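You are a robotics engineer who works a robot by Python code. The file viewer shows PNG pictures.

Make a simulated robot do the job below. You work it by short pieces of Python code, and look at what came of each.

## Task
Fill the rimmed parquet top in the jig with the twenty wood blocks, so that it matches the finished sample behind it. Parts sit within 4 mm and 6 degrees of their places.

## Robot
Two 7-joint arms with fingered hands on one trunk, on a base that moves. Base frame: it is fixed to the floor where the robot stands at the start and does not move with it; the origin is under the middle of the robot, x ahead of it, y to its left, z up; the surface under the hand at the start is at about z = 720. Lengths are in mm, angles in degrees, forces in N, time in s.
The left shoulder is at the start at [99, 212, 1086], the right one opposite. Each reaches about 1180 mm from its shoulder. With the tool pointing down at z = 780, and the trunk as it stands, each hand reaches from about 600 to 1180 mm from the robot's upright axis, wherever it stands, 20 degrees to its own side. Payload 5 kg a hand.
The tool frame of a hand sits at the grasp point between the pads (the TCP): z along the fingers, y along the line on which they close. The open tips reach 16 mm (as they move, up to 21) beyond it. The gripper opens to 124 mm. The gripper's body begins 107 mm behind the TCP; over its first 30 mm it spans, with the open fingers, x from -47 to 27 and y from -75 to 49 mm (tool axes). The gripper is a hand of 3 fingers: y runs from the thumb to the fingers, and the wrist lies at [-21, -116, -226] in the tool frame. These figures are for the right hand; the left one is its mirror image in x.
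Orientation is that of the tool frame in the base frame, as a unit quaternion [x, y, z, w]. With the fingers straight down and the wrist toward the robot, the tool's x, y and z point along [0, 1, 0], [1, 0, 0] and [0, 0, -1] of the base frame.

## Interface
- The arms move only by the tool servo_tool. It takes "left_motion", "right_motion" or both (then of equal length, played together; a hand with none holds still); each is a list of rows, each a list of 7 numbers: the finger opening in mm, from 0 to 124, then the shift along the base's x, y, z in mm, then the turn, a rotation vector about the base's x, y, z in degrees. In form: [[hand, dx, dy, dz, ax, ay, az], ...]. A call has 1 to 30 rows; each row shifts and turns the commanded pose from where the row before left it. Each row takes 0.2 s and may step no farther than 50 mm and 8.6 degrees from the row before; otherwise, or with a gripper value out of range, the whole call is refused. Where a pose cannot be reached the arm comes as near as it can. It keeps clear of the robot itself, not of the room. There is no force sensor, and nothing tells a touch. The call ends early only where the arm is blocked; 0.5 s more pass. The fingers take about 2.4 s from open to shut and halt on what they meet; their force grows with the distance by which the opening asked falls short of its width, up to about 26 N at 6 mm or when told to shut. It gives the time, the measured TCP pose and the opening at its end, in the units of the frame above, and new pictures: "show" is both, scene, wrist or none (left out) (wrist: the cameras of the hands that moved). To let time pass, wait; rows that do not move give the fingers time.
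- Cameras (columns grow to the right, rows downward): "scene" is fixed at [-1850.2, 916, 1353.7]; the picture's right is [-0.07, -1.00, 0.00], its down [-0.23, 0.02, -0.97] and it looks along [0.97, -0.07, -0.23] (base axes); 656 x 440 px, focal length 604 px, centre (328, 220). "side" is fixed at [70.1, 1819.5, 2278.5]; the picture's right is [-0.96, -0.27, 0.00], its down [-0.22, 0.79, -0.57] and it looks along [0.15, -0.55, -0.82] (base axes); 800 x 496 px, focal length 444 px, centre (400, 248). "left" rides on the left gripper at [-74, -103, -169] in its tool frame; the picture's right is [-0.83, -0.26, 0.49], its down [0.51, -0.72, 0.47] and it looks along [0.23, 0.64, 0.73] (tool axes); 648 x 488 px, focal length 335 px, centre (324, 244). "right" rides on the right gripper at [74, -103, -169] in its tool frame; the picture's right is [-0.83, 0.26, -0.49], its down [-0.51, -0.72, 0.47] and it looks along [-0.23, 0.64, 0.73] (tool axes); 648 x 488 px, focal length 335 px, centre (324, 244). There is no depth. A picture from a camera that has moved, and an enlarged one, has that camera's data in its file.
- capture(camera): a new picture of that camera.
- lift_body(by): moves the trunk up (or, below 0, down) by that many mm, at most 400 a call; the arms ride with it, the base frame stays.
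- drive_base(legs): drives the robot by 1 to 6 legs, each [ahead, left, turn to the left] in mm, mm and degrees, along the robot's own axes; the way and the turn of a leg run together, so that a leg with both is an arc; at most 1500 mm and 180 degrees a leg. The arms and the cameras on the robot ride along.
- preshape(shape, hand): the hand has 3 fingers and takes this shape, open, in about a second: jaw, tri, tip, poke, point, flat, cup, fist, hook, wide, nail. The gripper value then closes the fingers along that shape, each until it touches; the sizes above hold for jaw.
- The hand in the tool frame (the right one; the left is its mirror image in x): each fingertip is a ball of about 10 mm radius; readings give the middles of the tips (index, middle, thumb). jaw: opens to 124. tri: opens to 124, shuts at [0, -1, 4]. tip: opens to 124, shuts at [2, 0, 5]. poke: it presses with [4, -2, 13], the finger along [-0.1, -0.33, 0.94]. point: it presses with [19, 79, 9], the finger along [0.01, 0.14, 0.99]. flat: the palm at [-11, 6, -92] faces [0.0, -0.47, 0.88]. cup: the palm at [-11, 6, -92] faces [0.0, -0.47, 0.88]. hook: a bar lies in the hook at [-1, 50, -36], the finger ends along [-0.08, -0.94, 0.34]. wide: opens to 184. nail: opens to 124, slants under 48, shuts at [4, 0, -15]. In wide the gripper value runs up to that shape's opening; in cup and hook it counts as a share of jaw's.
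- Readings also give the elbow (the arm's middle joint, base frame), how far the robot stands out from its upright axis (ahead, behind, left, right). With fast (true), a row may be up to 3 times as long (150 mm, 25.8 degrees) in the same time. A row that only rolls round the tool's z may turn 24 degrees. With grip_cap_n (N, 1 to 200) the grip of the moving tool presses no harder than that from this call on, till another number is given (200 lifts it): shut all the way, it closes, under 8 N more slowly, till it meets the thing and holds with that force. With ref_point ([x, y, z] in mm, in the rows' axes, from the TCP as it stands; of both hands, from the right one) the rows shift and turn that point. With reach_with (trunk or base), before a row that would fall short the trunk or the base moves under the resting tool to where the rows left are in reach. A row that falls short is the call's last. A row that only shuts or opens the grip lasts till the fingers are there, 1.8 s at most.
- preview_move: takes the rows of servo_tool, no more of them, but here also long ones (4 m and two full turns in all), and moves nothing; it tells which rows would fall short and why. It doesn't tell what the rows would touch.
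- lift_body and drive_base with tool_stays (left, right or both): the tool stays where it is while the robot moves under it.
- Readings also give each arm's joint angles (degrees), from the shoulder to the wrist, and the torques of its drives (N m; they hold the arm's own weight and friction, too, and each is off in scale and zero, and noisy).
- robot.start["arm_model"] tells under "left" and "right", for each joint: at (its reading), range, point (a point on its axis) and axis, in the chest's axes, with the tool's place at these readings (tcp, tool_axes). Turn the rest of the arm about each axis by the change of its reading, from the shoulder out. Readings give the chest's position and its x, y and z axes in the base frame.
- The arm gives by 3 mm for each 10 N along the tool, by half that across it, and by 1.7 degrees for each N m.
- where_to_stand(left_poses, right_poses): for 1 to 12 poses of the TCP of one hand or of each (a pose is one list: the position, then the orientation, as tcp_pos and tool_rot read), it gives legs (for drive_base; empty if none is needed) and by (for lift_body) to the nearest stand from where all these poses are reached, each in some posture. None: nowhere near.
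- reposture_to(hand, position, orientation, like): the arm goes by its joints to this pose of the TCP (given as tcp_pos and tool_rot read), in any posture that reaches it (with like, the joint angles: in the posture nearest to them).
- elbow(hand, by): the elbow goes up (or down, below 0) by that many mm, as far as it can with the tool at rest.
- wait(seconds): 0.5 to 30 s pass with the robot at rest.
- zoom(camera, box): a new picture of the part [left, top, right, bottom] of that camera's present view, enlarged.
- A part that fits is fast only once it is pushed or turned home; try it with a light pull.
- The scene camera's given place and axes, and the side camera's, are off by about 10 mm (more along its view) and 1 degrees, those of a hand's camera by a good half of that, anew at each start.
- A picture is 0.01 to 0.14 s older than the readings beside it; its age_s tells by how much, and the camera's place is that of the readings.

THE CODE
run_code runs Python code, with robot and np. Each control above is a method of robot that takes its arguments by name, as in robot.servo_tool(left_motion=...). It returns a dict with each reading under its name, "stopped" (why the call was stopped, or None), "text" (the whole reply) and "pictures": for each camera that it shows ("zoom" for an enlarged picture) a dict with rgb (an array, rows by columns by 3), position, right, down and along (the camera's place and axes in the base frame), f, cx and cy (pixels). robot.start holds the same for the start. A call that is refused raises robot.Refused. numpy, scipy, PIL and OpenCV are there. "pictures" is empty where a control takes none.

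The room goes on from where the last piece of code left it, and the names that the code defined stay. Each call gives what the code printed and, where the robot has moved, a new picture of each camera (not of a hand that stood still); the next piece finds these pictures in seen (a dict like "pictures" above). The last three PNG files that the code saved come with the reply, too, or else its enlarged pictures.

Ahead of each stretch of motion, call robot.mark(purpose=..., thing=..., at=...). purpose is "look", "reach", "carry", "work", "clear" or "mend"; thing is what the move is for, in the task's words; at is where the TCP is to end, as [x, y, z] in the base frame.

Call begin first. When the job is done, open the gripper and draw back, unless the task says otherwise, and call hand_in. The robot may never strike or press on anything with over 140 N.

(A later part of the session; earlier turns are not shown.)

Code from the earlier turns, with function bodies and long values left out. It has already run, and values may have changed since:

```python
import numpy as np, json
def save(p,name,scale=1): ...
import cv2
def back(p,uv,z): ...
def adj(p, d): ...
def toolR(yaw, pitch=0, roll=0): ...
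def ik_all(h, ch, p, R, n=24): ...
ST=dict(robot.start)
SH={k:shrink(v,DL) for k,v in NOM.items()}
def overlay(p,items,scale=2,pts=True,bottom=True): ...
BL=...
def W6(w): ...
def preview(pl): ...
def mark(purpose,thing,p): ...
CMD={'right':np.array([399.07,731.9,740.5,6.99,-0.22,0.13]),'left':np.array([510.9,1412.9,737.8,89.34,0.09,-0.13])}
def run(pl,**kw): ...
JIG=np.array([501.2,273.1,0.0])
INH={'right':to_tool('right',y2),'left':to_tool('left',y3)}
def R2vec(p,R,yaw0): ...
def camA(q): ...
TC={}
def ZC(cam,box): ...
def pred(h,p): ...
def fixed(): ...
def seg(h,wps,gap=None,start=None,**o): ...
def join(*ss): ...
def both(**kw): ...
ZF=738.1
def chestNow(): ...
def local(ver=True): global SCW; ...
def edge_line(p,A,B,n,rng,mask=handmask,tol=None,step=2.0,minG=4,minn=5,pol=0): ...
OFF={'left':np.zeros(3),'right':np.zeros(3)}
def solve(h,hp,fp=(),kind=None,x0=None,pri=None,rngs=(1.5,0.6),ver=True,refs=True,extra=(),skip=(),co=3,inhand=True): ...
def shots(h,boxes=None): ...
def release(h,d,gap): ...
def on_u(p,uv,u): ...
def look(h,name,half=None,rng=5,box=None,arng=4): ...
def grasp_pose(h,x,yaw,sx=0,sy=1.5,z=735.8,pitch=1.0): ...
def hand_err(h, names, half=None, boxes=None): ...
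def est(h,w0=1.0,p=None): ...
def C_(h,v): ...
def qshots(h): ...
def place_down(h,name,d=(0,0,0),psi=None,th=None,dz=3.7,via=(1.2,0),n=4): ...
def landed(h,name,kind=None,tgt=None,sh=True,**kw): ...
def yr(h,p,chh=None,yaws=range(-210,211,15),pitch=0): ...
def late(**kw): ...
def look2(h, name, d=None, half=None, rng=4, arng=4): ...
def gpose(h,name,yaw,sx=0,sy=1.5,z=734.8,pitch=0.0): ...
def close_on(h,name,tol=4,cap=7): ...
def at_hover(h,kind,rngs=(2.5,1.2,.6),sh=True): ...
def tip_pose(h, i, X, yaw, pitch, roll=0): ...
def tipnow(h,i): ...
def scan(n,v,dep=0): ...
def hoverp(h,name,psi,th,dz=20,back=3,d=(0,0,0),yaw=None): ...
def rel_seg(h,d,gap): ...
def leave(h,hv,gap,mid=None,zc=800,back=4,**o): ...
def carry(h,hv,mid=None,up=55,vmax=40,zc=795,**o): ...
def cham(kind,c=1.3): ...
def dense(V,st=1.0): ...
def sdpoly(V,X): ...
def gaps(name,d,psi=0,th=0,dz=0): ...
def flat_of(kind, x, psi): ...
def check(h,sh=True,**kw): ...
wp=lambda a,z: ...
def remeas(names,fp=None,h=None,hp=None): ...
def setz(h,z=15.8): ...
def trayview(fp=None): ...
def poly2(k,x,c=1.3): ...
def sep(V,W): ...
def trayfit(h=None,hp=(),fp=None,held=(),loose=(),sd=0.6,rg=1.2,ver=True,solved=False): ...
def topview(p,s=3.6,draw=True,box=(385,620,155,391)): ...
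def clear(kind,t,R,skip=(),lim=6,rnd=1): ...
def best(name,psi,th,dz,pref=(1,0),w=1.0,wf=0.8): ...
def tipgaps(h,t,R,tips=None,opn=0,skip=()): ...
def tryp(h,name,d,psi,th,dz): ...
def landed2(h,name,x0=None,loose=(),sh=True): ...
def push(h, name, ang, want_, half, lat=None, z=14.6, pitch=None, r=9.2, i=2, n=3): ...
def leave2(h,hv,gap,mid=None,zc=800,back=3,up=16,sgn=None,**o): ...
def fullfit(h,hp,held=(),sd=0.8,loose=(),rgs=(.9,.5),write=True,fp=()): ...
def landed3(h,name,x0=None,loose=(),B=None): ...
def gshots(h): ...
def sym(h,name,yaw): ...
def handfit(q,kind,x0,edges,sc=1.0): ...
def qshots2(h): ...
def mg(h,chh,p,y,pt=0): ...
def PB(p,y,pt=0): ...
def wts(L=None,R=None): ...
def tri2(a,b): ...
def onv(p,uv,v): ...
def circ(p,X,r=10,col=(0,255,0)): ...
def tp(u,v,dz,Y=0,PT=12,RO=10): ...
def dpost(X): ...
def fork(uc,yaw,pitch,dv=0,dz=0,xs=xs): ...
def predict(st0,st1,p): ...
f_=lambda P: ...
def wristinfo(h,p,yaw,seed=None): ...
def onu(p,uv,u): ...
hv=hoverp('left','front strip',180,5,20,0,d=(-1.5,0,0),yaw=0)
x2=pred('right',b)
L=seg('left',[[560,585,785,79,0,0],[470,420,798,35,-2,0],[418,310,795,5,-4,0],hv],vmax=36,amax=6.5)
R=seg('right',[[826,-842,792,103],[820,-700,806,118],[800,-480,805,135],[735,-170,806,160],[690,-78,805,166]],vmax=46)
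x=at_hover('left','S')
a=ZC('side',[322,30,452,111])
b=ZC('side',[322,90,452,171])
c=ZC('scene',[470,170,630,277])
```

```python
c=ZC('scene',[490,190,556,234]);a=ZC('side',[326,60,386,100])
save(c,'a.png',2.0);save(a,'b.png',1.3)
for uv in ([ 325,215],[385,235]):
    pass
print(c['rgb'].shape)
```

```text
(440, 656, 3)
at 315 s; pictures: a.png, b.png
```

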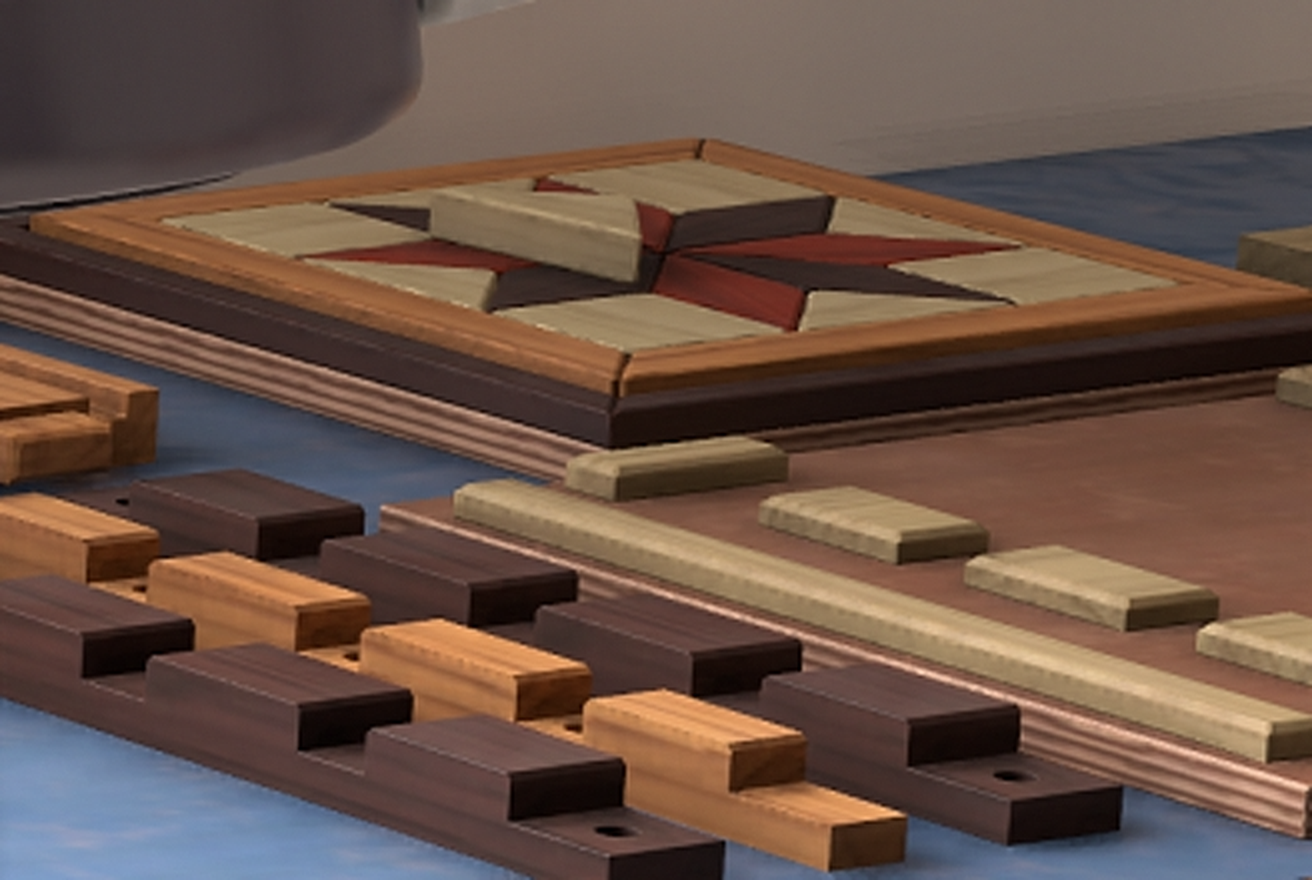

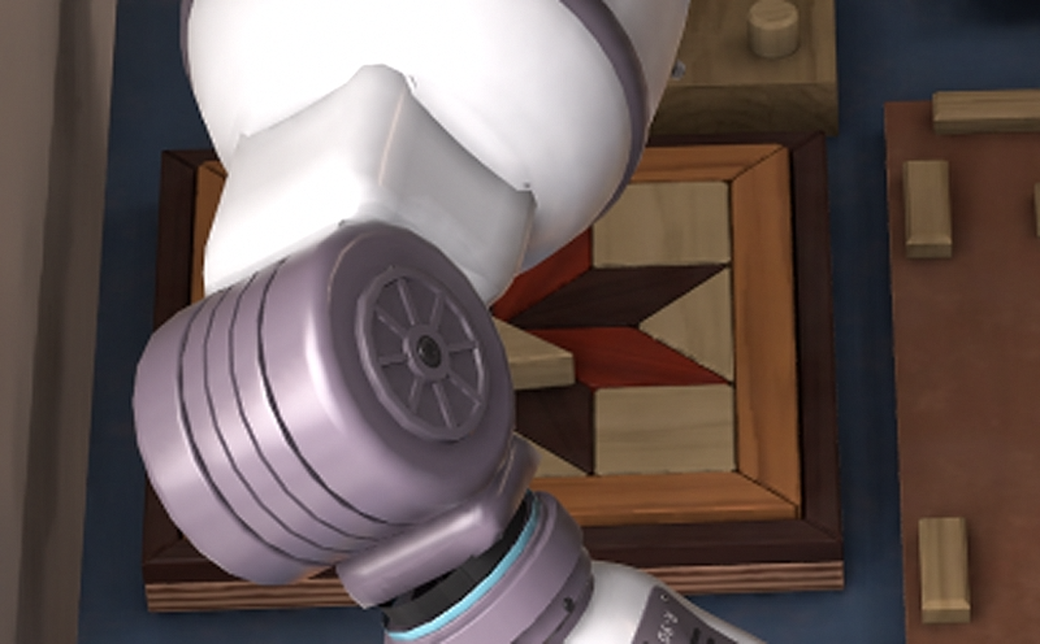

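```python
x=at_hover('left','S',sh=False)
tryp('left','front strip',(-0.8,0.5,0),180,5,8.2);tryp('left','front strip',(1.0,0.5,0),180,5,7.5)
s=place_down('left','front strip',d=(-0.8,0.5,0),psi=180,th=5,dz=8.2,via=(-0.6,0),n=4);print((s[0][-1]-s[0][0]).round(2))
mark('carry','wood block: the last border strip, into the front slot',s[0][-1])
r=run({'left':s});x,e=check('left')
```

```text
piece [ 408.04  272.61 -179.64  756.4    -0.28   -5.79] sd [0.11 0.13 0.07 0.12 0.08 0.5 ]
   2.it 3.ot right strip.0 1.ot:-0.1/-0.2 2.it:-0.3/-0.5 2.it 3.ot right strip.0 Q225.0 Q225.1 left.0 left.1:-0.0/0.2 left.2 left.0 left.3 left.0 left.1 left.2 side.0:0.1/0.9 side.2:-0.2/0.5 side.3:0.1/0.2 scene.0:0.3/-0.0 scene.1:-0.1/-0.4 scene.2:-0.3/-0.0 scene.3:-0.1/0.7 screw:0.2 screw:0.2
   tcp-cmd [ 1.02 -0.32 -1.73 -0.32 -0.26  0.17]
   in hand [ 3.28 -3.44 15.12]
(-0.8, 0.5, 0) 5 8.2 tilt {'left strip': 1.7, 'right strip': 1.7, 'Q225': 1.8, 'R4': 4.5, 'Q135': 2.8, 'R3': 4.4} flat {'left strip': 1.8, 'right strip': 1.9, 'Q225': 2.0, 'R4': 4.7, 'Q135': 3.0, 'R3': 4.5, 'rimF': -0.2, 'rimL': 1.6, 'rimR': 2.6} 
      tips {'index': (3.7, 'R4'), 'middle': (4.3, 'R3'), 'thumb': (0.6, 'rim')} 
      open {'index': (0.4, 'R4'), 'middle': (1.1, 'R3'), 'thumb': (3.4, 'rim')}
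(1.0, 0.5, 0) 5 7.5 tilt {'left strip': 0.4, 'right strip': 0.4, 'Q225': -0.1, 'R4': 2.7, 'Q135': 0.9, 'R3': 2.6, 'rimF': 5.8, 'rimR': 5.8} flat {'left strip': 0.6, 'right strip': 0.6, 'Q225': 0.2, 'R4': 3.0, 'Q135': 1.2, 'R3': 2.8, 'rimF': 1.6, 'rimL': 1.6, 'rimR': 2.6} 
      tips {'index': (2.2, 'R4'), 'middle': (2.8, 'R3'), 'thumb': (-0.1, 'rim')} 
      open {'index': (-1.1, 'R4'), 'middle': (-0.4, 'R3'), 'thumb': (2.3, 'rim')}
[-1.33  0.76 -9.81 -0.29  0.8  -0.25]
left [407.72 270.69 763.8   -1.36  -4.15  -0.35] err [-1.5   0.34  0.69 -0.2   0.05 -0.02] gap 14.5 
    q [118.7, 78.2, -93.8, 124.7, 71.1, -50.6, 21.3] elbow [-115.  391. 1062.] tips [[-8.5, 16.0, 5.2], [16.6, 15.6, 5.0], [-0.4, -20.8, 4.0]]
piece [ 406.78  273.85 -179.89  746.97    0.37   -5.89] sd [0.18 0.16 0.11 0.14 0.1  0.57]
   3.ot right strip.0 1.ot2 left strip.0 3.ot right strip.0 Q225.0:-0.2/-0.3 Q225.1 left.0 left.1 left.2 left.0:-0.2/-0.4 left.3 left.0:0.2/-0.1 left.1 left.2:0.1/-0.2 side.0:0.6/0.8 side.2 scene.0:-1.0/0.4 scene.1 scene.2:0.0/-0.4 scene.3:-0.4/0.4 screw:0.4 screw:0.4
   tcp-cmd [ 1.35 -0.52 -1.49 -0.5  -0.13  0.  ]
   off [0.02 0.47 0.04 0.45]
   gaps now {'left strip': 1.6, 'right strip': 2.1, 'Q225': 1.9, 'R4': 4.5, 'Q135': 2.9, 'R3': 4.7}  flat [ 405.5  273.8 -179.9] {'left strip': 1.7, 'right strip': 2.2, 'Q225': 2.1, 'R4': 4.6, 'Q135': 3.2, 'R3': 4.8, 'rimF': -0.4, 'rimL': 1.2, 'rimR': 3.0}
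at 317 s; pictures: scene, left, side, a.png
```

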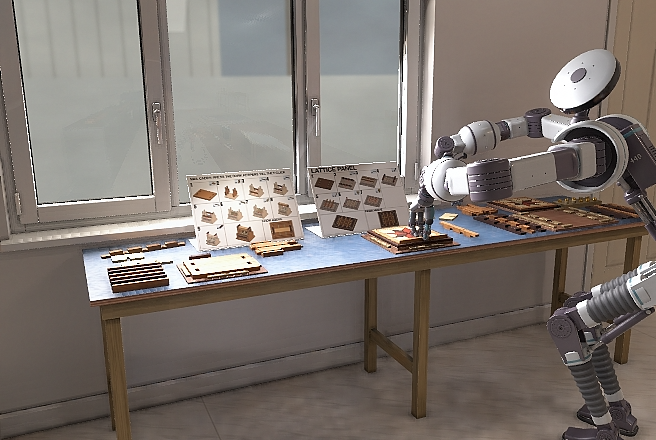

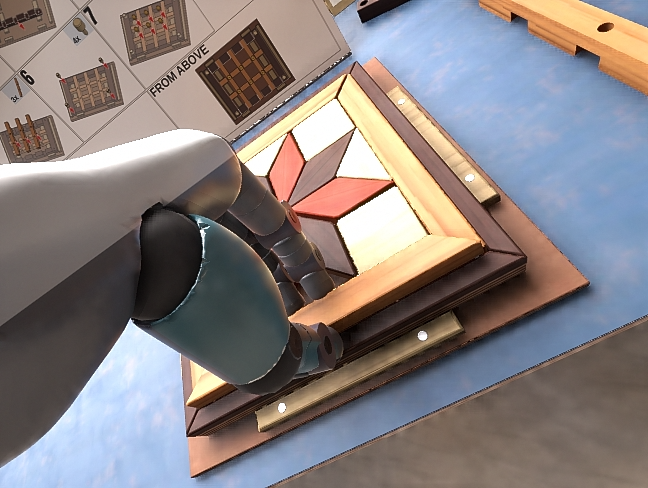

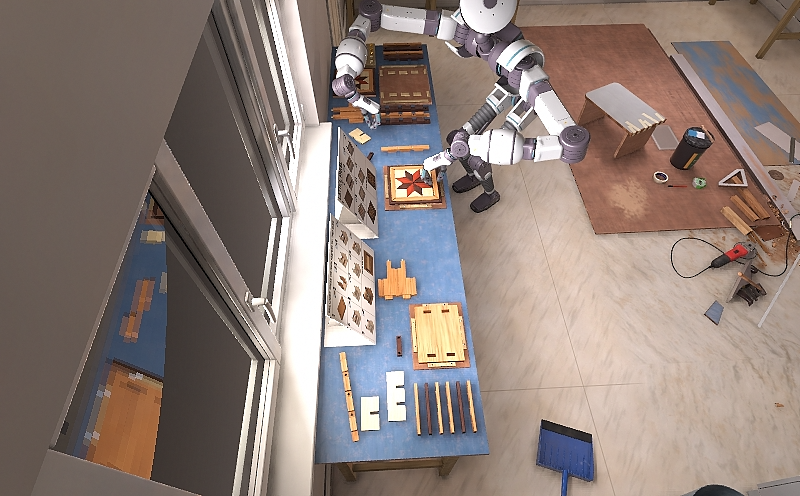

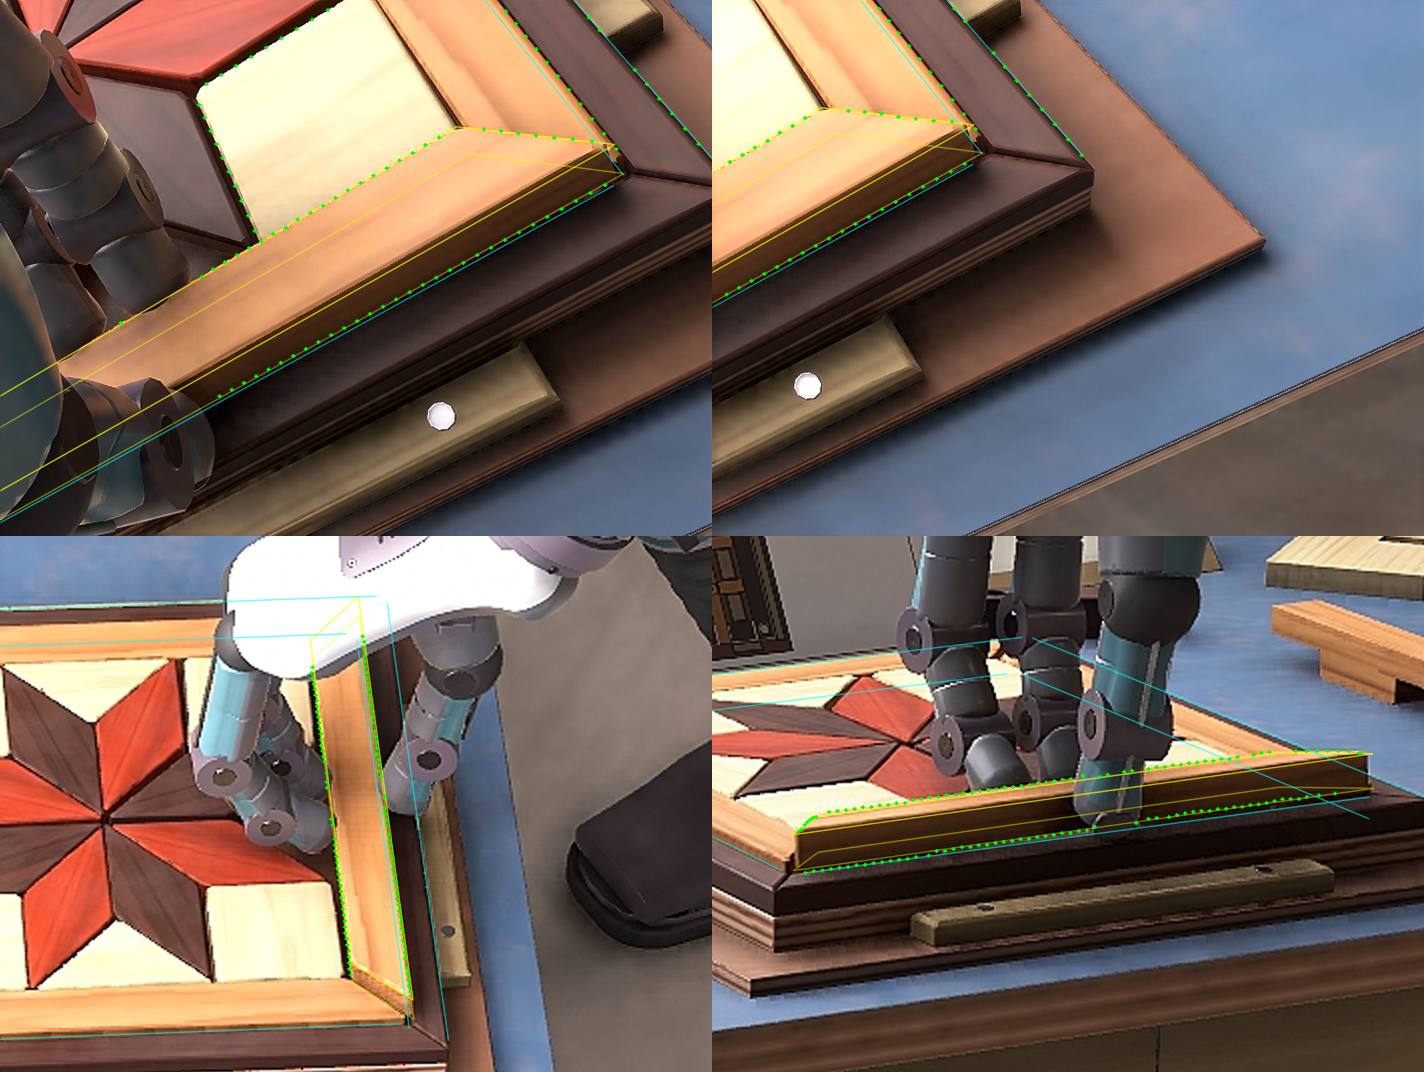

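```python
h='left';t,R=solve.tool;tv=R2vec(t,R,CMD[h][3])
for d,g in (([1,-.3,-.3,0,0,-.3],23.5),([1.0,-.3,.3,0,2.5,-.3],23.5),([1.4,-.3,.3,0,2.5,-.3],23.5),([1.4,-.3,.6,0,3.5,-.3],24)):
    v=tv+np.array(d);R2=toolR(*v[3:]);tp=v[:3]+R2@INH[h][0];Rp=R2@INH[h][1]
    tips=[[-8.5,10+g*.496,5],[16,10+g*.496,5],[-.4,-11-g*.492,4]]
    V=np.c_[SH['S'],np.zeros(4)]@Rp.T+tp
    print(d,g,'bottom',(V[:,2]-ZF).round(1),'u',V[:,0].round(1),clear('S',tp,Rp),'\n   ',tipgaps(h,v[:3],R2),tipgaps(h,v[:3],R2,tips=tips))
print('rim',JIG[0]-107.5)
```

```text
[1, -0.3, -0.3, 0, 0, -0.3] 23.5 bottom [ 9.1 11.6  9.2  7.2] u [395.7 396.3 417.3 416.9] {'left strip': 1.1, 'right strip': 1.1, 'Q225': 1.0, 'R4': 3.7, 'Q135': 2.0, 'R3': 3.5, 'rimF': 3.1, 'rimL': 3.2} 
    {'index': (2.5, 'R4'), 'middle': (3.7, 'R3'), 'thumb': (0.5, 'rim')} {'index': (-1.1, 'R4'), 'middle': (0.3, 'R3'), 'thumb': (0.6, 'rim')}
[1.0, -0.3, 0.3, 0, 2.5, -0.3] 23.5 bottom [ 8.9 11.7 10.1  7.9] u [396.4 396.8 418.  417.6] {'left strip': 0.7, 'right strip': 0.7, 'Q225': 0.4, 'R4': 3.2, 'Q135': 1.4, 'R3': 3.1, 'rimF': 1.3, 'rimL': 1.6} 
    {'index': (3.0, 'R4'), 'middle': (4.1, 'R3'), 'thumb': (-0.1, 'rim')} {'index': (-0.2, 'R4'), 'middle': (1.0, 'R3'), 'thumb': (-0.0, 'rim')}
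[1.4, -0.3, 0.3, 0, 2.5, -0.3] 23.5 bottom [ 8.9 11.7 10.1  7.9] u [396.8 397.2 418.4 418. ] {'left strip': 0.5, 'right strip': 0.5, 'Q225': 0.0, 'R4': 2.8, 'Q135': 1.0, 'R3': 2.7, 'rimF': 1.7, 'rimL': 1.6} 
    {'index': (2.8, 'R4'), 'middle': (3.9, 'R3'), 'thumb': (-0.1, 'rim')} {'index': (-0.4, 'R4'), 'middle': (0.8, 'R3'), 'thumb': (-0.0, 'rim')}
[1.4, -0.3, 0.6, 0, 3.5, -0.3] 24 bottom [ 8.9 11.8 10.6  8.3] u [397.  397.4 418.6 418.3] {'left strip': 0.3, 'right strip': 0.3, 'Q225': -0.2, 'R4': 2.6, 'Q135': 0.8, 'R3': 2.5, 'rimF': 1.9, 'rimL': 1.6} 
    {'index': (3.1, 'R4'), 'middle': (4.2, 'R3'), 'thumb': (-0.2, 'rim')} {'index': (-0.1, 'R4'), 'middle': (1.0, 'R3'), 'thumb': (-0.2, 'rim')}
rim 395.3335665321371
at 317 s; pictures: none, as the robot has not moved
```

```python
d=[1.0,-.3,.3,0,2.2,.35];v=tv+np.array(d);R2=toolR(*v[3:]);tp=v[:3]+R2@INH[h][0];Rp=R2@INH[h][1];V=np.c_[SH['S'],np.zeros(4)]@Rp.T+tp;print((V[:,2]-ZF).round(1),V[:,0].round(1))
assert abs(V[0,2]-V[1,2])<1
mark('carry','wood block: the last border strip, into the front slot',CMD[h]+W6(d))
r=release('left',d,23.5)
x=landed3('left','front strip')
```

```text
[10.3 10.6  9.2  8.9] [396.3 396.7 417.9 417.6]
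left [409.97 270.76 764.8   -1.28  -2.33   0.28] err [-0.25  0.72  1.39 -0.12 -0.33  0.26] gap 22.8 
    q [118.1, 79.0, -93.7, 125.5, 69.2, -48.6, 22.2] elbow [-121.  394. 1065.] tips [[-7.8, 22.4, 4.9], [16.0, 22.5, 5.8], [-0.1, -22.9, 3.7]]
piece [407.58 273.4  180.03 738.24   0.08   0.38] sd [0.24 0.72 0.29 0.21 0.2  1.07]
   3.ot right strip.0 1.ot2 left strip.0 3.ot right strip.0 Q225.0:-0.3/-0.1 Q225.1:-0.2/-0.0 R4.3:0.4/0.1 left.3 left.2 side.0:0.6/1.1 side.2:1.1/1.1 scene.1 scene.2:-0.8/-0.1 scene.3:-0.3/-0.4 screw:0.4 screw:0.3
   tcp-cmd [ 0.71 -0.3  -0.94 -0.41 -0.39  0.13]
cam [-0.13 -0.81  0.58 -0.08  0.01  0.05] rim [((3, 'ot'), [0.0, -0.1]), ((3, 'ot'), [0.1, 0.0]), ((3, 'ot'), [0.1, 0.1]), ((1, 'ot2'), [0.0, -0.1]), ((2, 'it'), [-0.2, -0.3])] screws [[-0.7, 0.1], [0.0, 0.6]]
Q45          off [1.4 0.9 0. ] |1.6| sd [0.5 0.5] moved [0. 0. 0.] 
T0           off [ 1.5  2.4 -0.2] |2.8| sd [0.5 0.5] moved [0. 0. 0.] 
R0           off [1.  1.1 0.3] |1.5| sd [0.5 0.5] moved [0. 0. 0.] 
Q315         off [ 1.6 -0.4 -0.1] |1.7| sd [0.3 0.1] moved [-0.3 -0.3  0.1] 0:0.1 1:0.2 3:0.2
T90          off [0.1 1.6 0.1] |1.6| sd [0.4 0.3] moved [ 0.1  0.  -0. ] 
left strip   off [ 1.   0.9 -0. ] |1.3| sd [0.3 0.2] moved [ 0.6  0.1 -0. ] 0:0.1
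back strip   off [ 1.  -0.1  0. ] |1.0| sd [0.2 0.5] moved [-0.1  0.   0. ] 0:0.1
right strip  off [ 0.1 -0.4  0.1] |0.4| sd [0.2 0.1] moved [ 0.3 -0.   0. ] 0:0.0 0:0.0 0:0.0
R1           off [2.1 1.8 0.9] |2.8| sd [0.5 0.5] moved [0. 0. 0.] 
R7           off [1.5 0.2 0.9] |1.5| sd [0.4 0.4] moved [ 0.1  0.1 -0.1] 
T270         off [ 3.8 -0.9  0.1] |3.9| sd [0.2 0.1] moved [ 0.  -0.2  0. ] 0:0.1 1:0.1
R6           off [ 2.3 -0.4 -0. ] |2.3| sd [0.2 0.3] moved [ 0.1 -0.1 -0.2] 0:0.0 1:0.0
R5           off [ 3.1 -2.6 -0. ] |4.1| sd [0.2 0.2] moved [0.3 0.  0.1] 0:0.1 1:0.1
Q225         off [ 1.6 -0.3 -1. ] |1.7| sd [0.2 0.1] moved [0.8 0.1 0.1] 0:0.1 1:0.1 3:0.5 1:0.2
R4           off [ 2.9  0.3 -0.7] |2.9| sd [0.4 0.4] moved [ 0.5 -0.5 -0. ] 1:0.3 3:0.1
R2           off [2.8 0.  0.3] |2.8| sd [0.4 0.4] moved [-0. -0. -0.] 
Q135         off [1.8 1.4 0. ] |2.3| sd [0.4 0.5] moved [ 0.3  0.  -0.2] 
R3           off [2.1 1.9 0.2] |2.8| sd [0.4 0.4] moved [-0.1 -0.1  0. ] 
front strip  off [ 2.4  0.4 -0.2] |2.4| sd [0.1 0.4] moved [ 1.3 -0.1 -0.1] 1:0.0 1:0.0 2:0.0 3:0.1
at 323 s; pictures: scene, left, side, a.png
```

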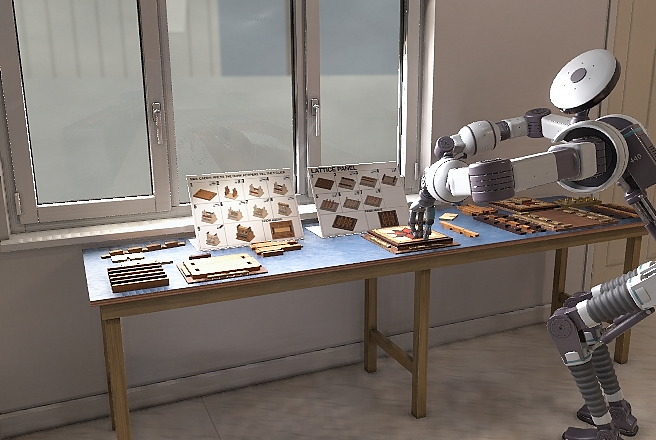

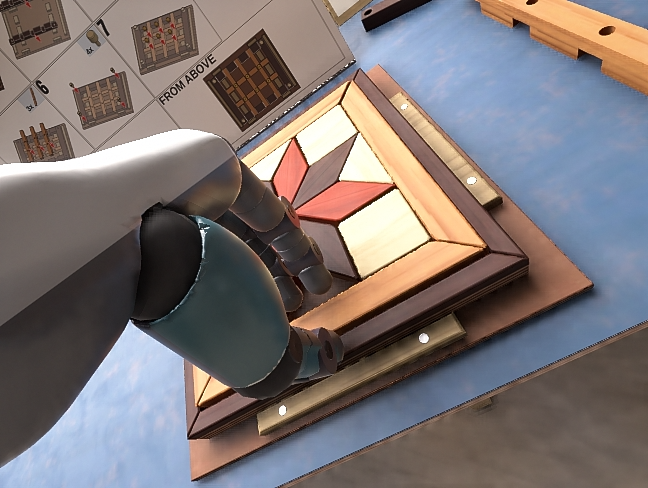

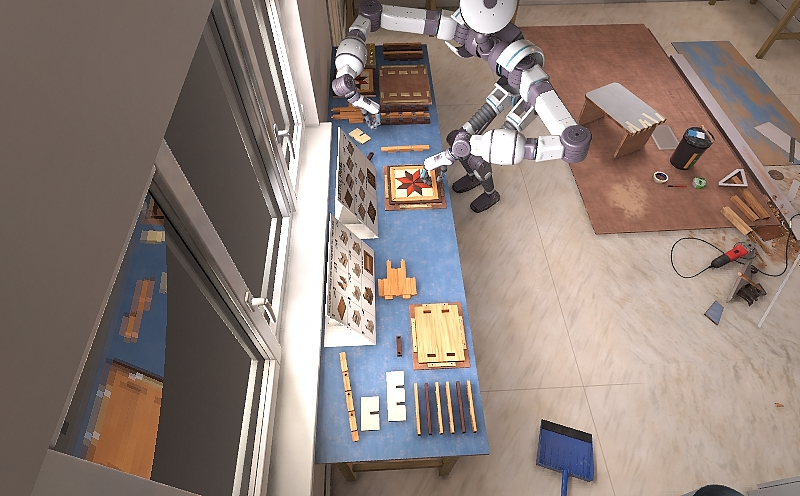

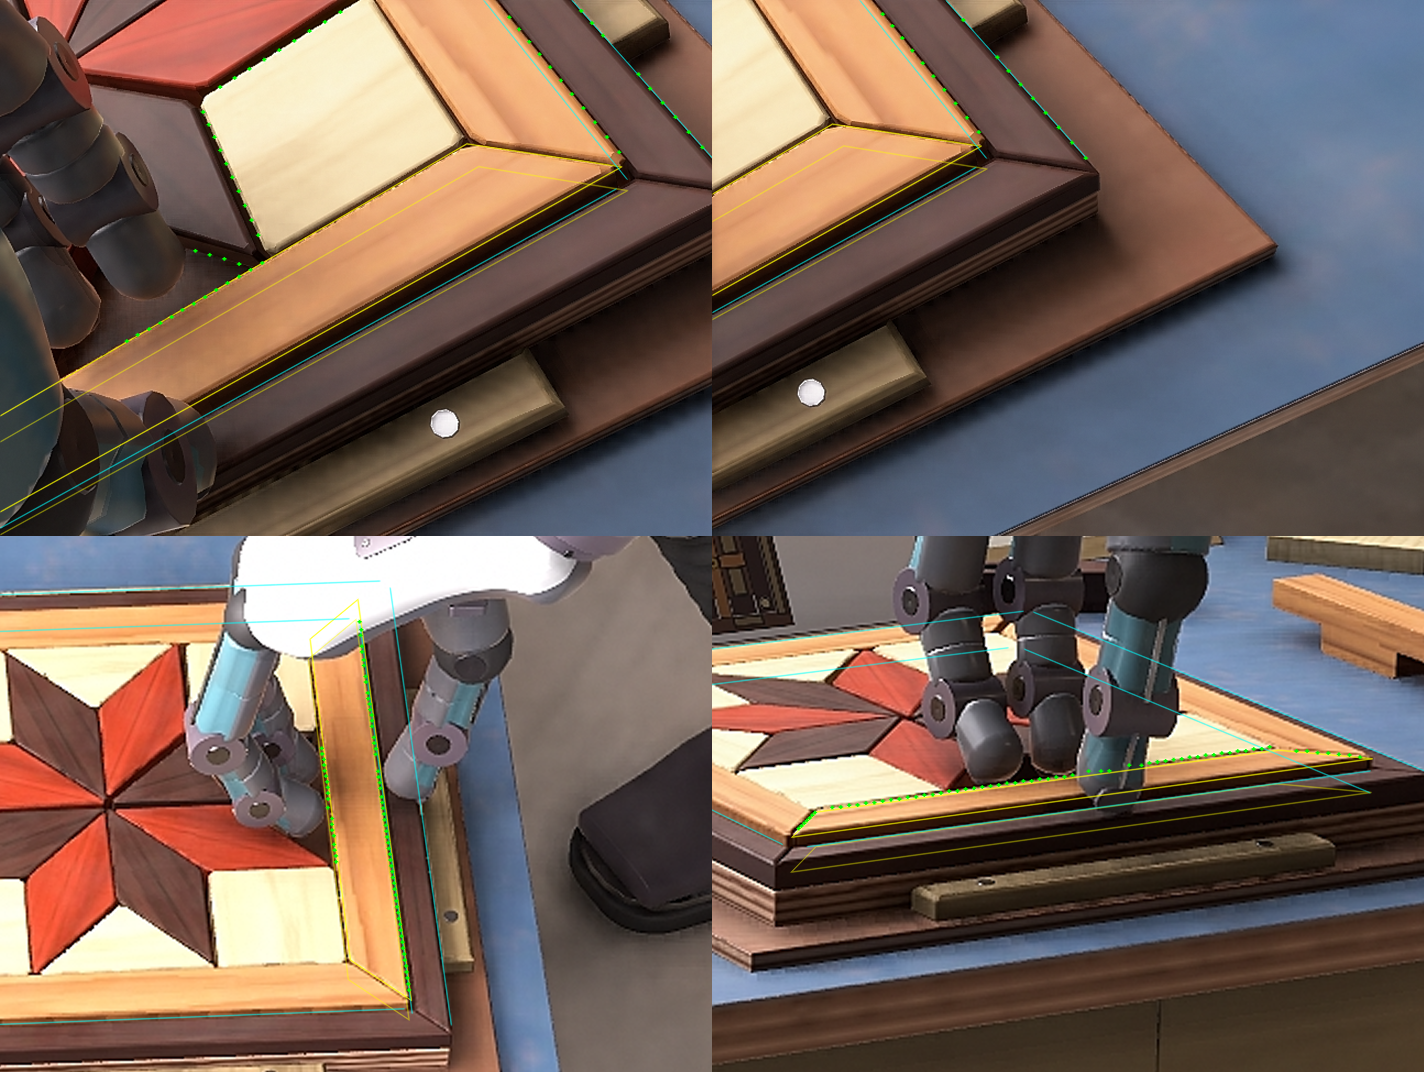

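```python
h='left';p=ZC(h,[0,0,648,488])
def tool_from(h,p,d):
    q=adj(p['raw'],d);Rt=camA(q)@TC[h][1].T;return q['position']-Rt@TC[h][0],Rt
t1,_=tool_from(h,p,solve.d);t2,_=tool_from(h,p,fullfit.d);print((t1-CMD[h][:3]).round(2),(t2-CMD[h][:3]).round(2))
OFF[h]=(t1+t2)/2-CMD[h][:3]
print(tipnow(h,3).round(1),tipnow(h,3)[2]-ZF,tipnow(h,2).round(1))
a=tip_pose(h,3,[429.6,274.0,ZF+17],CMD[h][3]+1,-7);b=tip_pose(h,3,[425.8,274.0,ZF+15.3],CMD[h][3]+1,-8)
for v in (CMD[h],a,b): print(v.round(1),tipgaps(h,v[:3]+OFF[h],toolR(*v[3:]),skip=['front strip']),tipgaps(h,v[:3]+OFF[h],toolR(*v[3:])))
# the fallen triangle
c=ZC('scene',[490,190,556,234]);a_=ZC('side',[326,60,386,100])
ZS=747.0
print(back(c,np.array([640,280.])/2,ZS),back(c,np.array([432,238.])/2,ZS),back(a_,np.array([573,385.])/1.3,ZS))
```

```text
[ 0.7  -0.3  -0.95] [ 1.43 -0.34 -1.05]
[433.6 273.4 756.3] 18.856462149342065 [388.3 270.1 759.5]
[410.2 270.  763.4  -1.2  -2.    0. ] {'index': (0.8, 'R4'), 'middle': (0.8, 'R3'), 'thumb': (0.6, 'rim')} {'index': (0.8, 'R4'), 'middle': (0.8, 'R3'), 'thumb': (0.6, 'rim')}
[406.9 270.3 763.5  -0.2  -7.    0. ] {'index': (2.3, 'R4'), 'middle': (1.8, 'R3'), 'thumb': (4.2, 'rim')} {'index': (1.7, 'front strip'), 'middle': (1.8, 'front strip'), 'thumb': (4.2, 'rim')}
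[403.2 270.3 762.2  -0.2  -8.    0. ] {'index': (3.8, 'floor'), 'middle': (3.6, 'R3'), 'thumb': (4.5, 'rim')} {'index': (-2.5, 'front strip'), 'middle': (-2.4, 'front strip'), 'thumb': (4.5, 'rim')}
[ 753.52 -499.05  747.  ] [ 813.62 -487.33  747.  ] [ 759.22 -498.09  747.  ]
at 326 s; pictures: 1325_zoom.png, 1326_zoom.png, 1327_zoom.png
```

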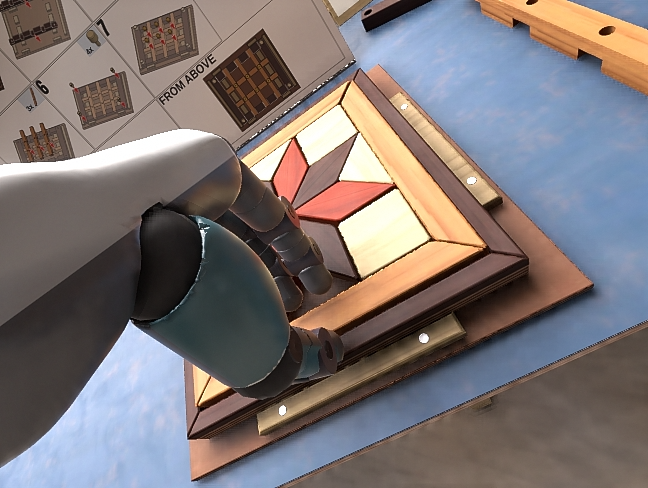

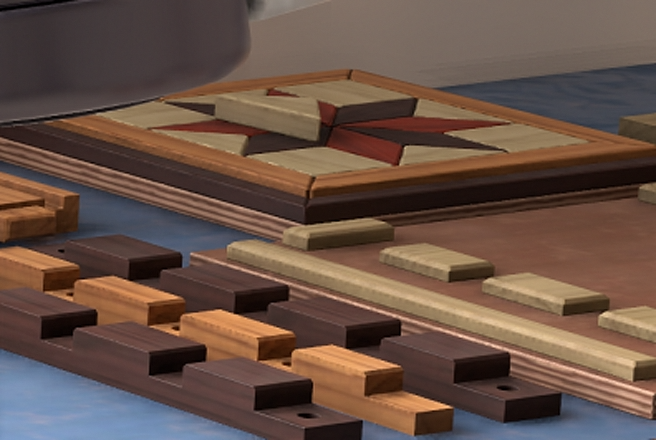

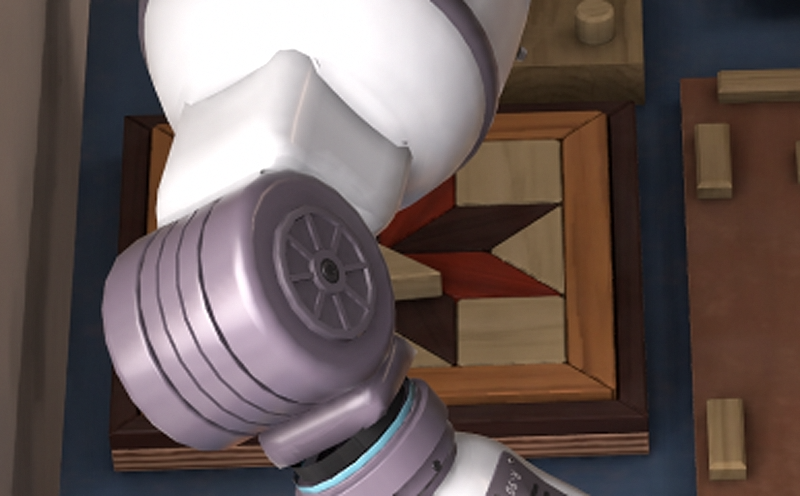

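```python
chh=chestNow() if callable(chestNow) else chestNow
for h in ('left','right'):
    print(h,'pick ',yr(h,np.array([794,-511,764.]),chh))
    print(h,'place',yr(h,np.array([435,273,767.]),chh))
print(ST.keys())
```

```text
left pick  -45:0
left place -195:4 -180:8 -165:9 -150:13 -135:16 -120:19 -105:23 -90:27 -75:32 -60:36 -45:34 -30:29 -15:24 0:20 15:17 30:14 45:13 60:14 75:16 90:17 105:14 120:10 135:2 165:4 180:8 195:9 210:13
right pick  -210:16 -195:13 -180:16 -165:12 -150:8 -135:4 -120:5 -105:6 -90:14 -75:24 -60:24 -45:18 -30:19 -15:19 0:20 15:22 30:25 45:30 60:34 75:39 90:41 105:40 120:32 135:22 150:16 165:13 180:16 195:12 210:8
right place -210:26 -195:22 -180:18 -165:14 -150:10 -135:6 -120:3 -105:1 -90:0 -45:2 -30:5 -15:9 0:13 15:17 30:22 45:26 60:29 75:30 90:31 105:31 120:31 135:29 150:26 165:22 180:18 195:14 210:10
dict_keys(['stopped', 'text', 'clock', 'left_tcp_pos', 'left_tool_rot', 'left_finger_gap', 'left_shape', 'left_fingertips', 'left_joint angles', 'left_joint torques', 'left_elbow', 'right_tcp_pos', 'right_tool_rot', 'right_finger_gap', 'right_shape', 'right_fingertips', 'right_joint angles', 'right_joint torques', 'right_elbow', 'trunk travel left (down, up)', 'robot x, y, heading', 'stands out', 'chest position', 'chest axes', 'pictures', 'arm_model', "left joints allow a turn about the tool's z of", "right joints allow a turn about the tool's z of"])
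at 326 s; pictures: none, as the robot has not moved
```

```python
h='left'
s=seg(h,[a,b],n=3);print(s[0].round(1))
mark('work','wood block: front border strip, drawn home against the rim',b)
r=run({h:s})
solve(h,shots(h),ver=False);fullfit(h,gshots(h),loose=['front strip'],sd=.5,rgs=(1.8,.9,.5))
save(np.hstack([ZC(h,[270,190,520,378])['rgb'],cv2.resize(topview(fixed()[0]),(480,488))]),'a.png',1.3)
```

```text
[[410.2 270.  763.4  -1.2  -2.    0. ]
 [409.  270.1 763.4  -0.8  -3.7   0. ]
 [406.3 270.2 763.1  -0.3  -6.6   0. ]
 [403.2 270.3 762.2  -0.2  -8.    0. ]]
left [401.79 272.18 764.1   -0.07  -7.77   0.22] err [-1.45  1.9   1.95  0.09  0.23  0.22] gap 22.8 
    q [119.1, 77.1, -93.3, 124.4, 71.8, -55.1, 22.6] elbow [-106.  395. 1065.] tips [[-7.8, 22.4, 4.9], [16.0, 22.5, 5.8], [-0.1, -22.9, 3.7]]
cam [-0.79 -0.4  -1.42  0.12  0.11  0.07] rim [((3, 'ot'), [0.0, -0.0]), ((3, 'ot'), [0.1, -0.0]), ((1, 'ot2'), [-0.0, -0.0])] screws [[-0.3, 0.1]]
Q45          off [1.4 0.9 0. ] |1.6| sd [0.5 0.5] moved [0. 0. 0.] 
T0           off [ 1.5  2.4 -0.2] |2.8| sd [0.5 0.5] moved [0. 0. 0.] 
R0           off [1.  1.1 0.3] |1.5| sd [0.5 0.5] moved [0. 0. 0.] 
Q315         off [ 1.6 -0.1 -0.1] |1.6| sd [0.5 0.2] moved [-0.   0.2  0.1] 1:0.0
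T90          off [0.1 1.6 0.1] |1.6| sd [0.4 0.3] moved [ 0. -0. -0.] 
left strip   off [ 1.   0.8 -0. ] |1.3| sd [0.5 0.2] moved [ 0. -0.  0.] 0:0.0
back strip   off [ 0.9 -0.1 -0. ] |0.9| sd [0.3 0.5] moved [-0.1 -0.  -0. ] 
right strip  off [ 0.1 -0.3  0.1] |0.3| sd [0.5 0.2] moved [-0.   0.1  0. ] 0:0.1 0:0.0
R1           off [2.1 1.8 0.9] |2.8| sd [0.5 0.5] moved [0. 0. 0.] 
R7           off [1.5 0.2 0.9] |1.5| sd [0.4 0.4] moved [ 0.   0.  -0.1] 
T270         off [ 3.7 -0.6  0.3] |3.7| sd [0.3 0.1] moved [-0.1  0.2  0.2] 0:0.1 1:0.1
R6           off [ 2.3 -0.3  0. ] |2.4| sd [0.3 0.3] moved [0.  0.1 0.1] 0:0.0 1:0.0
R5           off [ 3.  -2.4 -0.1] |3.9| sd [0.2 0.3] moved [-0.1  0.2 -0.1] 0:0.0 1:0.0
Q225         off [ 1.4 -0.2 -0.7] |1.4| sd [0.2 0.1] moved [-0.2  0.1  0.3] 0:0.1 1:0.0 3:0.1 1:0.1
R4           off [ 3.8 -0.6 -0.2] |3.9| sd [0.4 0.4] moved [ 0.9 -0.9  0.5] 3:0.2
R2           off [2.8 0.  0.3] |2.8| sd [0.4 0.4] moved [-0. -0. -0.] 
Q135         off [1.8 1.4 0. ] |2.3| sd [0.5 0.5] moved [0. 0. 0.] 
R3           off [2.1 1.9 0.2] |2.8| sd [0.4 0.4] moved [-0. -0.  0.] 
front strip  off [ 0.2 -0.   0. ] |0.2| sd [0.2 0.2] moved [-2.2 -0.4  0.2] 1:0.0 2:0.0 1:0.0 2:0.0
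at 333 s; pictures: scene, left, side, a.png
```

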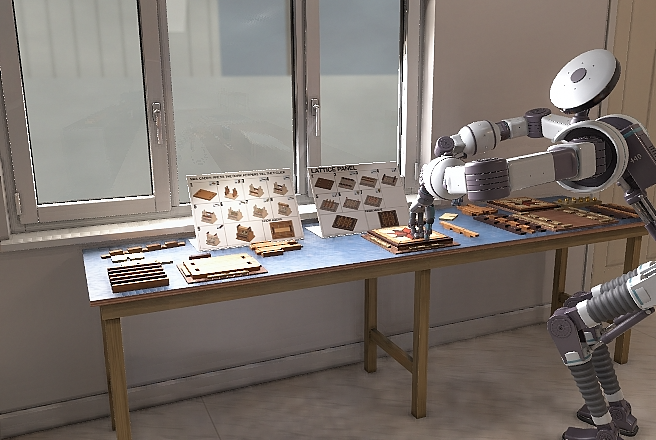

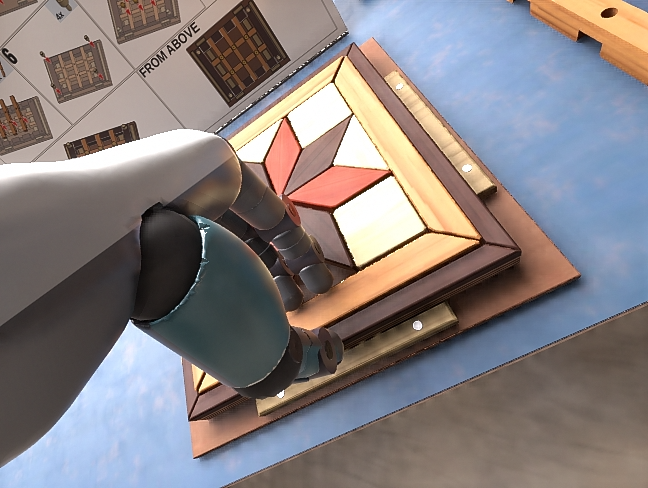

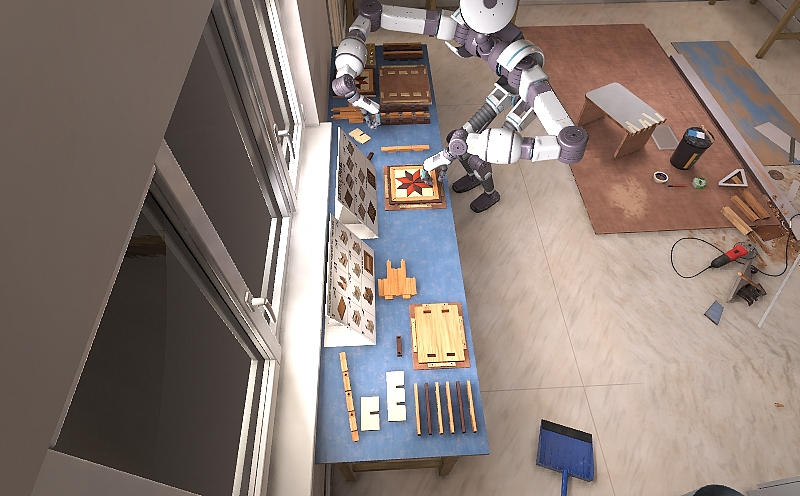

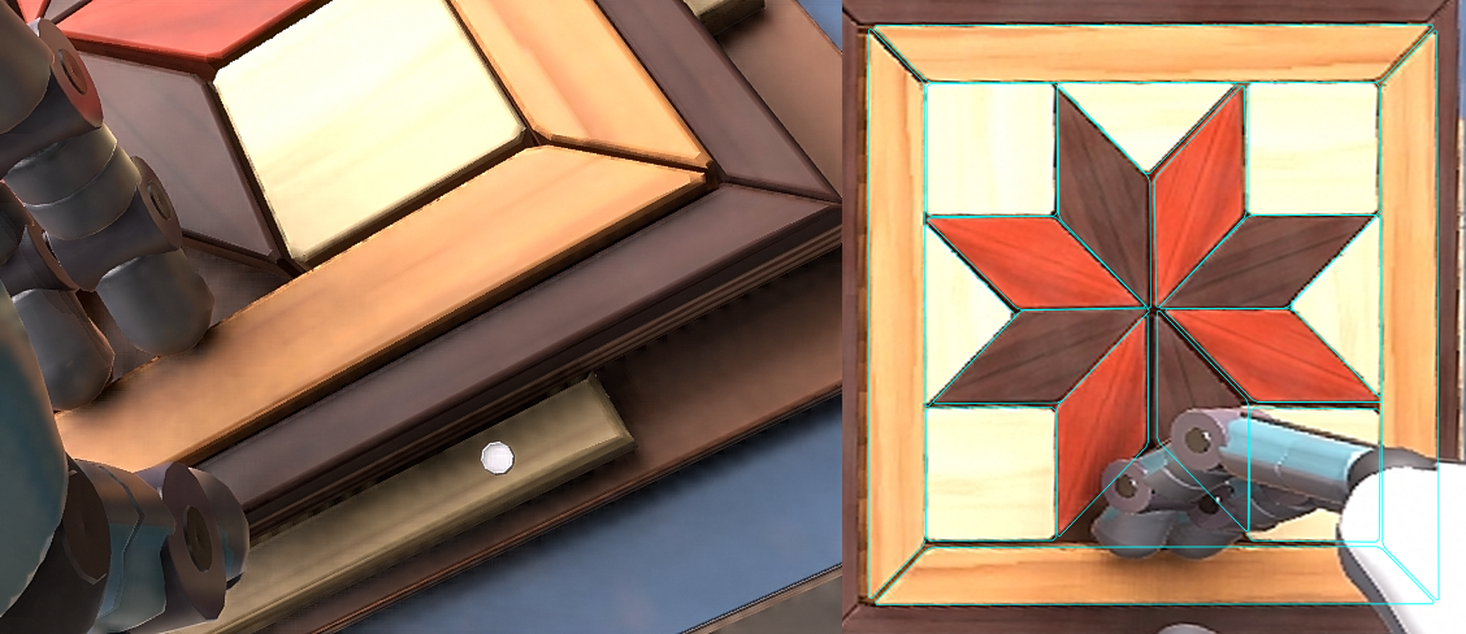

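```python
chh=chestNow()
print(ST['right_joint angles'],[ (j['range']) for j in robot.start['arm_model']['right']['joints']] if 'joints' in robot.start['arm_model']['right'] else robot.start['arm_model']['right'].keys())
for p,ys in (([794,-511,764.],(166,130,97,60,30,0,-30,-60,-83,-105,-135)),([435,273,767.],(30,15,0,-15)),([620,-150,810.],(-60,-40,-20,0))):
    for y in ys:
        s=ik_all('right',chh,np.array(p),toolR(y));print(p,y,[(round(a[0]),np.round(a[1]).astype(int).tolist()) for a in s[:3]])
```

```text
[135.6, 39.8, -110.3, 89.5, 135.4, -78.3, -97.9] dict_keys(['at', 'range', 'point', 'axis', 'slides', 'tcp', 'tool_axes'])
[794, -511, 764.0] 166 [(13, [132, -4, 109, 86, -119, -102, 144]), (11, [115, 76, -87, 86, 118, -104, -125]), (11, [114, 76, -87, 86, 118, -104, -125])]
[794, -511, 764.0] 130 [(25, [75, 81, -42, 89, 120, -90, -96]), (25, [74, 81, -42, 89, 120, -90, -96]), (25, [74, 81, -41, 89, 119, -90, -96])]
[794, -511, 764.0] 97 [(38, [26, 77, 12, 98, 111, -77, -66]), (38, [73, 92, -50, 98, 126, -63, -74]), (37, [64, 92, -41, 98, 127, -62, -75])]
[794, -511, 764.0] 60 [(34, [77, 100, -60, 110, 111, -37, -31]), (34, [71, 101, -55, 110, 112, -35, -32]), (34, [71, 101, -54, 110, 112, -35, -32])]
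[794, -511, 764.0] 30 [(25, [56, 106, -45, 119, 69, -28, 36]), (25, [52, 108, -42, 119, 69, -26, 37]), (25, [51, 108, -42, 119, 69, -26, 37])]
[794, -511, 764.0] 0 [(20, [54, 103, -40, 124, 48, -51, 80]), (20, [52, 104, -38, 124, 48, -51, 80]), (20, [51, 104, -38, 124, 48, -50, 80])]
[794, -511, 764.0] -30 [(19, [49, 92, -27, 125, 46, -82, 101]), (19, [47, 92, -25, 125, 46, -82, 101]), (19, [34, 94, -13, 125, 47, -81, 102])]
[794, -511, 764.0] -60 [(24, [0, 112, 12, 120, 65, -85, 136]), (11, [72, -12, 43, 120, -58, -97, 17]), (10, [94, 82, -67, 120, 51, -105, 124])]
[794, -511, 764.0] -83 [(18, [-5, 120, 14, 113, 81, -86, 154]), (9, [78, -14, 46, 113, -75, -98, 36]), (4, [123, 78, -98, 113, 65, -111, 146])]
[794, -511, 764.0] -105 [(6, [87, -17, 54, 106, -89, -98, 55]), (6, [87, -17, 55, 106, -90, -98, 55]), (2, [132, 74, -109, 106, 79, -113, 165])]
[794, -511, 764.0] -135 [(4, [110, -19, 81, 96, -112, -93, 86]), (4, [111, -19, 83, 96, -113, -92, 86]), (1, [134, 72, -111, 96, 96, -112, -171])]
[435, 273, 767.0] 30 [(22, [121, -1, -97, 98, 48, -91, 101]), (22, [123, -1, -98, 98, 49, -90, 102]), (21, [124, -2, -99, 98, 50, -89, 102])]
[435, 273, 767.0] 15 [(17, [127, -6, -101, 94, 56, -95, 116]), (17, [128, -6, -103, 94, 57, -93, 117]), (17, [128, -6, -103, 94, 58, -93, 117])]
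[435, 273, 767.0] 0 [(13, [131, -10, -106, 89, 66, -97, 130]), (13, [131, -10, -106, 89, 66, -97, 130]), (13, [131, -10, -106, 89, 66, -97, 130])]
[435, 273, 767.0] -15 [(9, [133, -14, -108, 83, 76, -100, 141]), (9, [133, -14, -108, 83, 76, -100, 141]), (9, [133, -14, -108, 83, 76, -100, 141])]
[620, -150, 810.0] -60 []
[620, -150, 810.0] -40 [(10, [142, 37, -115, 127, 77, -105, 157]), (10, [142, 37, -115, 127, 77, -105, 157]), (10, [142, 37, -115, 127, 77, -105, 157])]
[620, -150, 810.0] -20 [(11, [138, 43, -110, 133, 64, -103, 138]), (11, [138, 43, -111, 133, 64, -103, 138]), (11, [138, 43, -111, 133, 64, -103, 138])]
[620, -150, 810.0] 0 [(7, [131, 50, -103, 137, 52, -98, 116]), (7, [131, 50, -103, 137, 52, -98, 116]), (7, [131, 50, -103, 137, 52, -98, 116])]
at 333 s; pictures: none, as the robot has not moved
```

```python
c=ZC('scene',[490,190,556,234]);a_=ZC('side',[326,60,386,100])
best_=None
for zs in (743,745,747,749):
    P=back(a_,np.array([573,385.])/1.3,zs);Q=back(c,np.array([640,280.])/2,zs);print(zs,P.round(1),Q.round(1),back(c,np.array([432,238.])/2,zs).round(1))
BL['T4']=('T',np.array([794,-511,97,747,0,0.]))
hvR=np.array([794-0.6,-511+2.5,747+16+24,101.5,0,0])
R=seg('right',[[730,-200,815,150],[785,-450,812,108],hvR],gap=52)
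c0=CMD['left'];s0=seg('left',[c0+W6([2.5,0,14])],n=2)
L=join(s0,seg('left',[[400,290,815,0,-5],[330,480,830,3,0]],start=s0[0][-1],gap=12))
pl=both(left=L,right=R);preview(pl);print(R[0].round(0))
```

```text
743 [ 759.5 -503.8  743. ] [ 768.1 -512.   743. ] [ 828.6 -500.2  743. ]
745 [ 759.4 -501.   745. ] [ 760.8 -505.5  745. ] [ 821.1 -493.8  745. ]
747 [ 759.2 -498.1  747. ] [ 753.5 -499.   747. ] [ 813.6 -487.3  747. ]
749 [ 759.1 -495.2  749. ] [ 746.2 -492.6  749. ] [ 806.1 -480.9  749. ]
12 rows: every row is in reach
left fingertips at the last pose, as now bent (base frame): [[179.0, 560.0, 826.0], [171.0, 583.0, 826.0], [135.0, 552.0, 827.0]]
right fingertips at the last pose, as now bent (base frame): [[906.0, -225.0, 783.0], [926.0, -215.0, 784.0], [920.0, -231.0, 785.0]]
[[ 690.  -78.  805.  166.    0.    0.]
 [ 695.  -93.  806.  164.    0.    0.]
 [ 704. -123.  808.  160.    0.    0.]
 [ 717. -166.  811.  154.    0.    0.]
 [ 729. -209.  813.  148.    0.    0.]
 [ 741. -252.  813.  141.    0.    0.]
 [ 751. -296.  814.  134.    0.    0.]
 [ 761. -340.  813.  126.    0.    0.]
 [ 770. -384.  811.  119.    0.    0.]
 [ 779. -428.  807.  112.    0.    0.]
 [ 787. -471.  800.  106.    0.    0.]
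 [ 792. -496.  792.  103.    0.    0.]
 [ 793. -508.  787.  102.    0.    0.]]
at 335 s; pictures: scene, side, 1343_zoom.png, 1344_zoom.png
```

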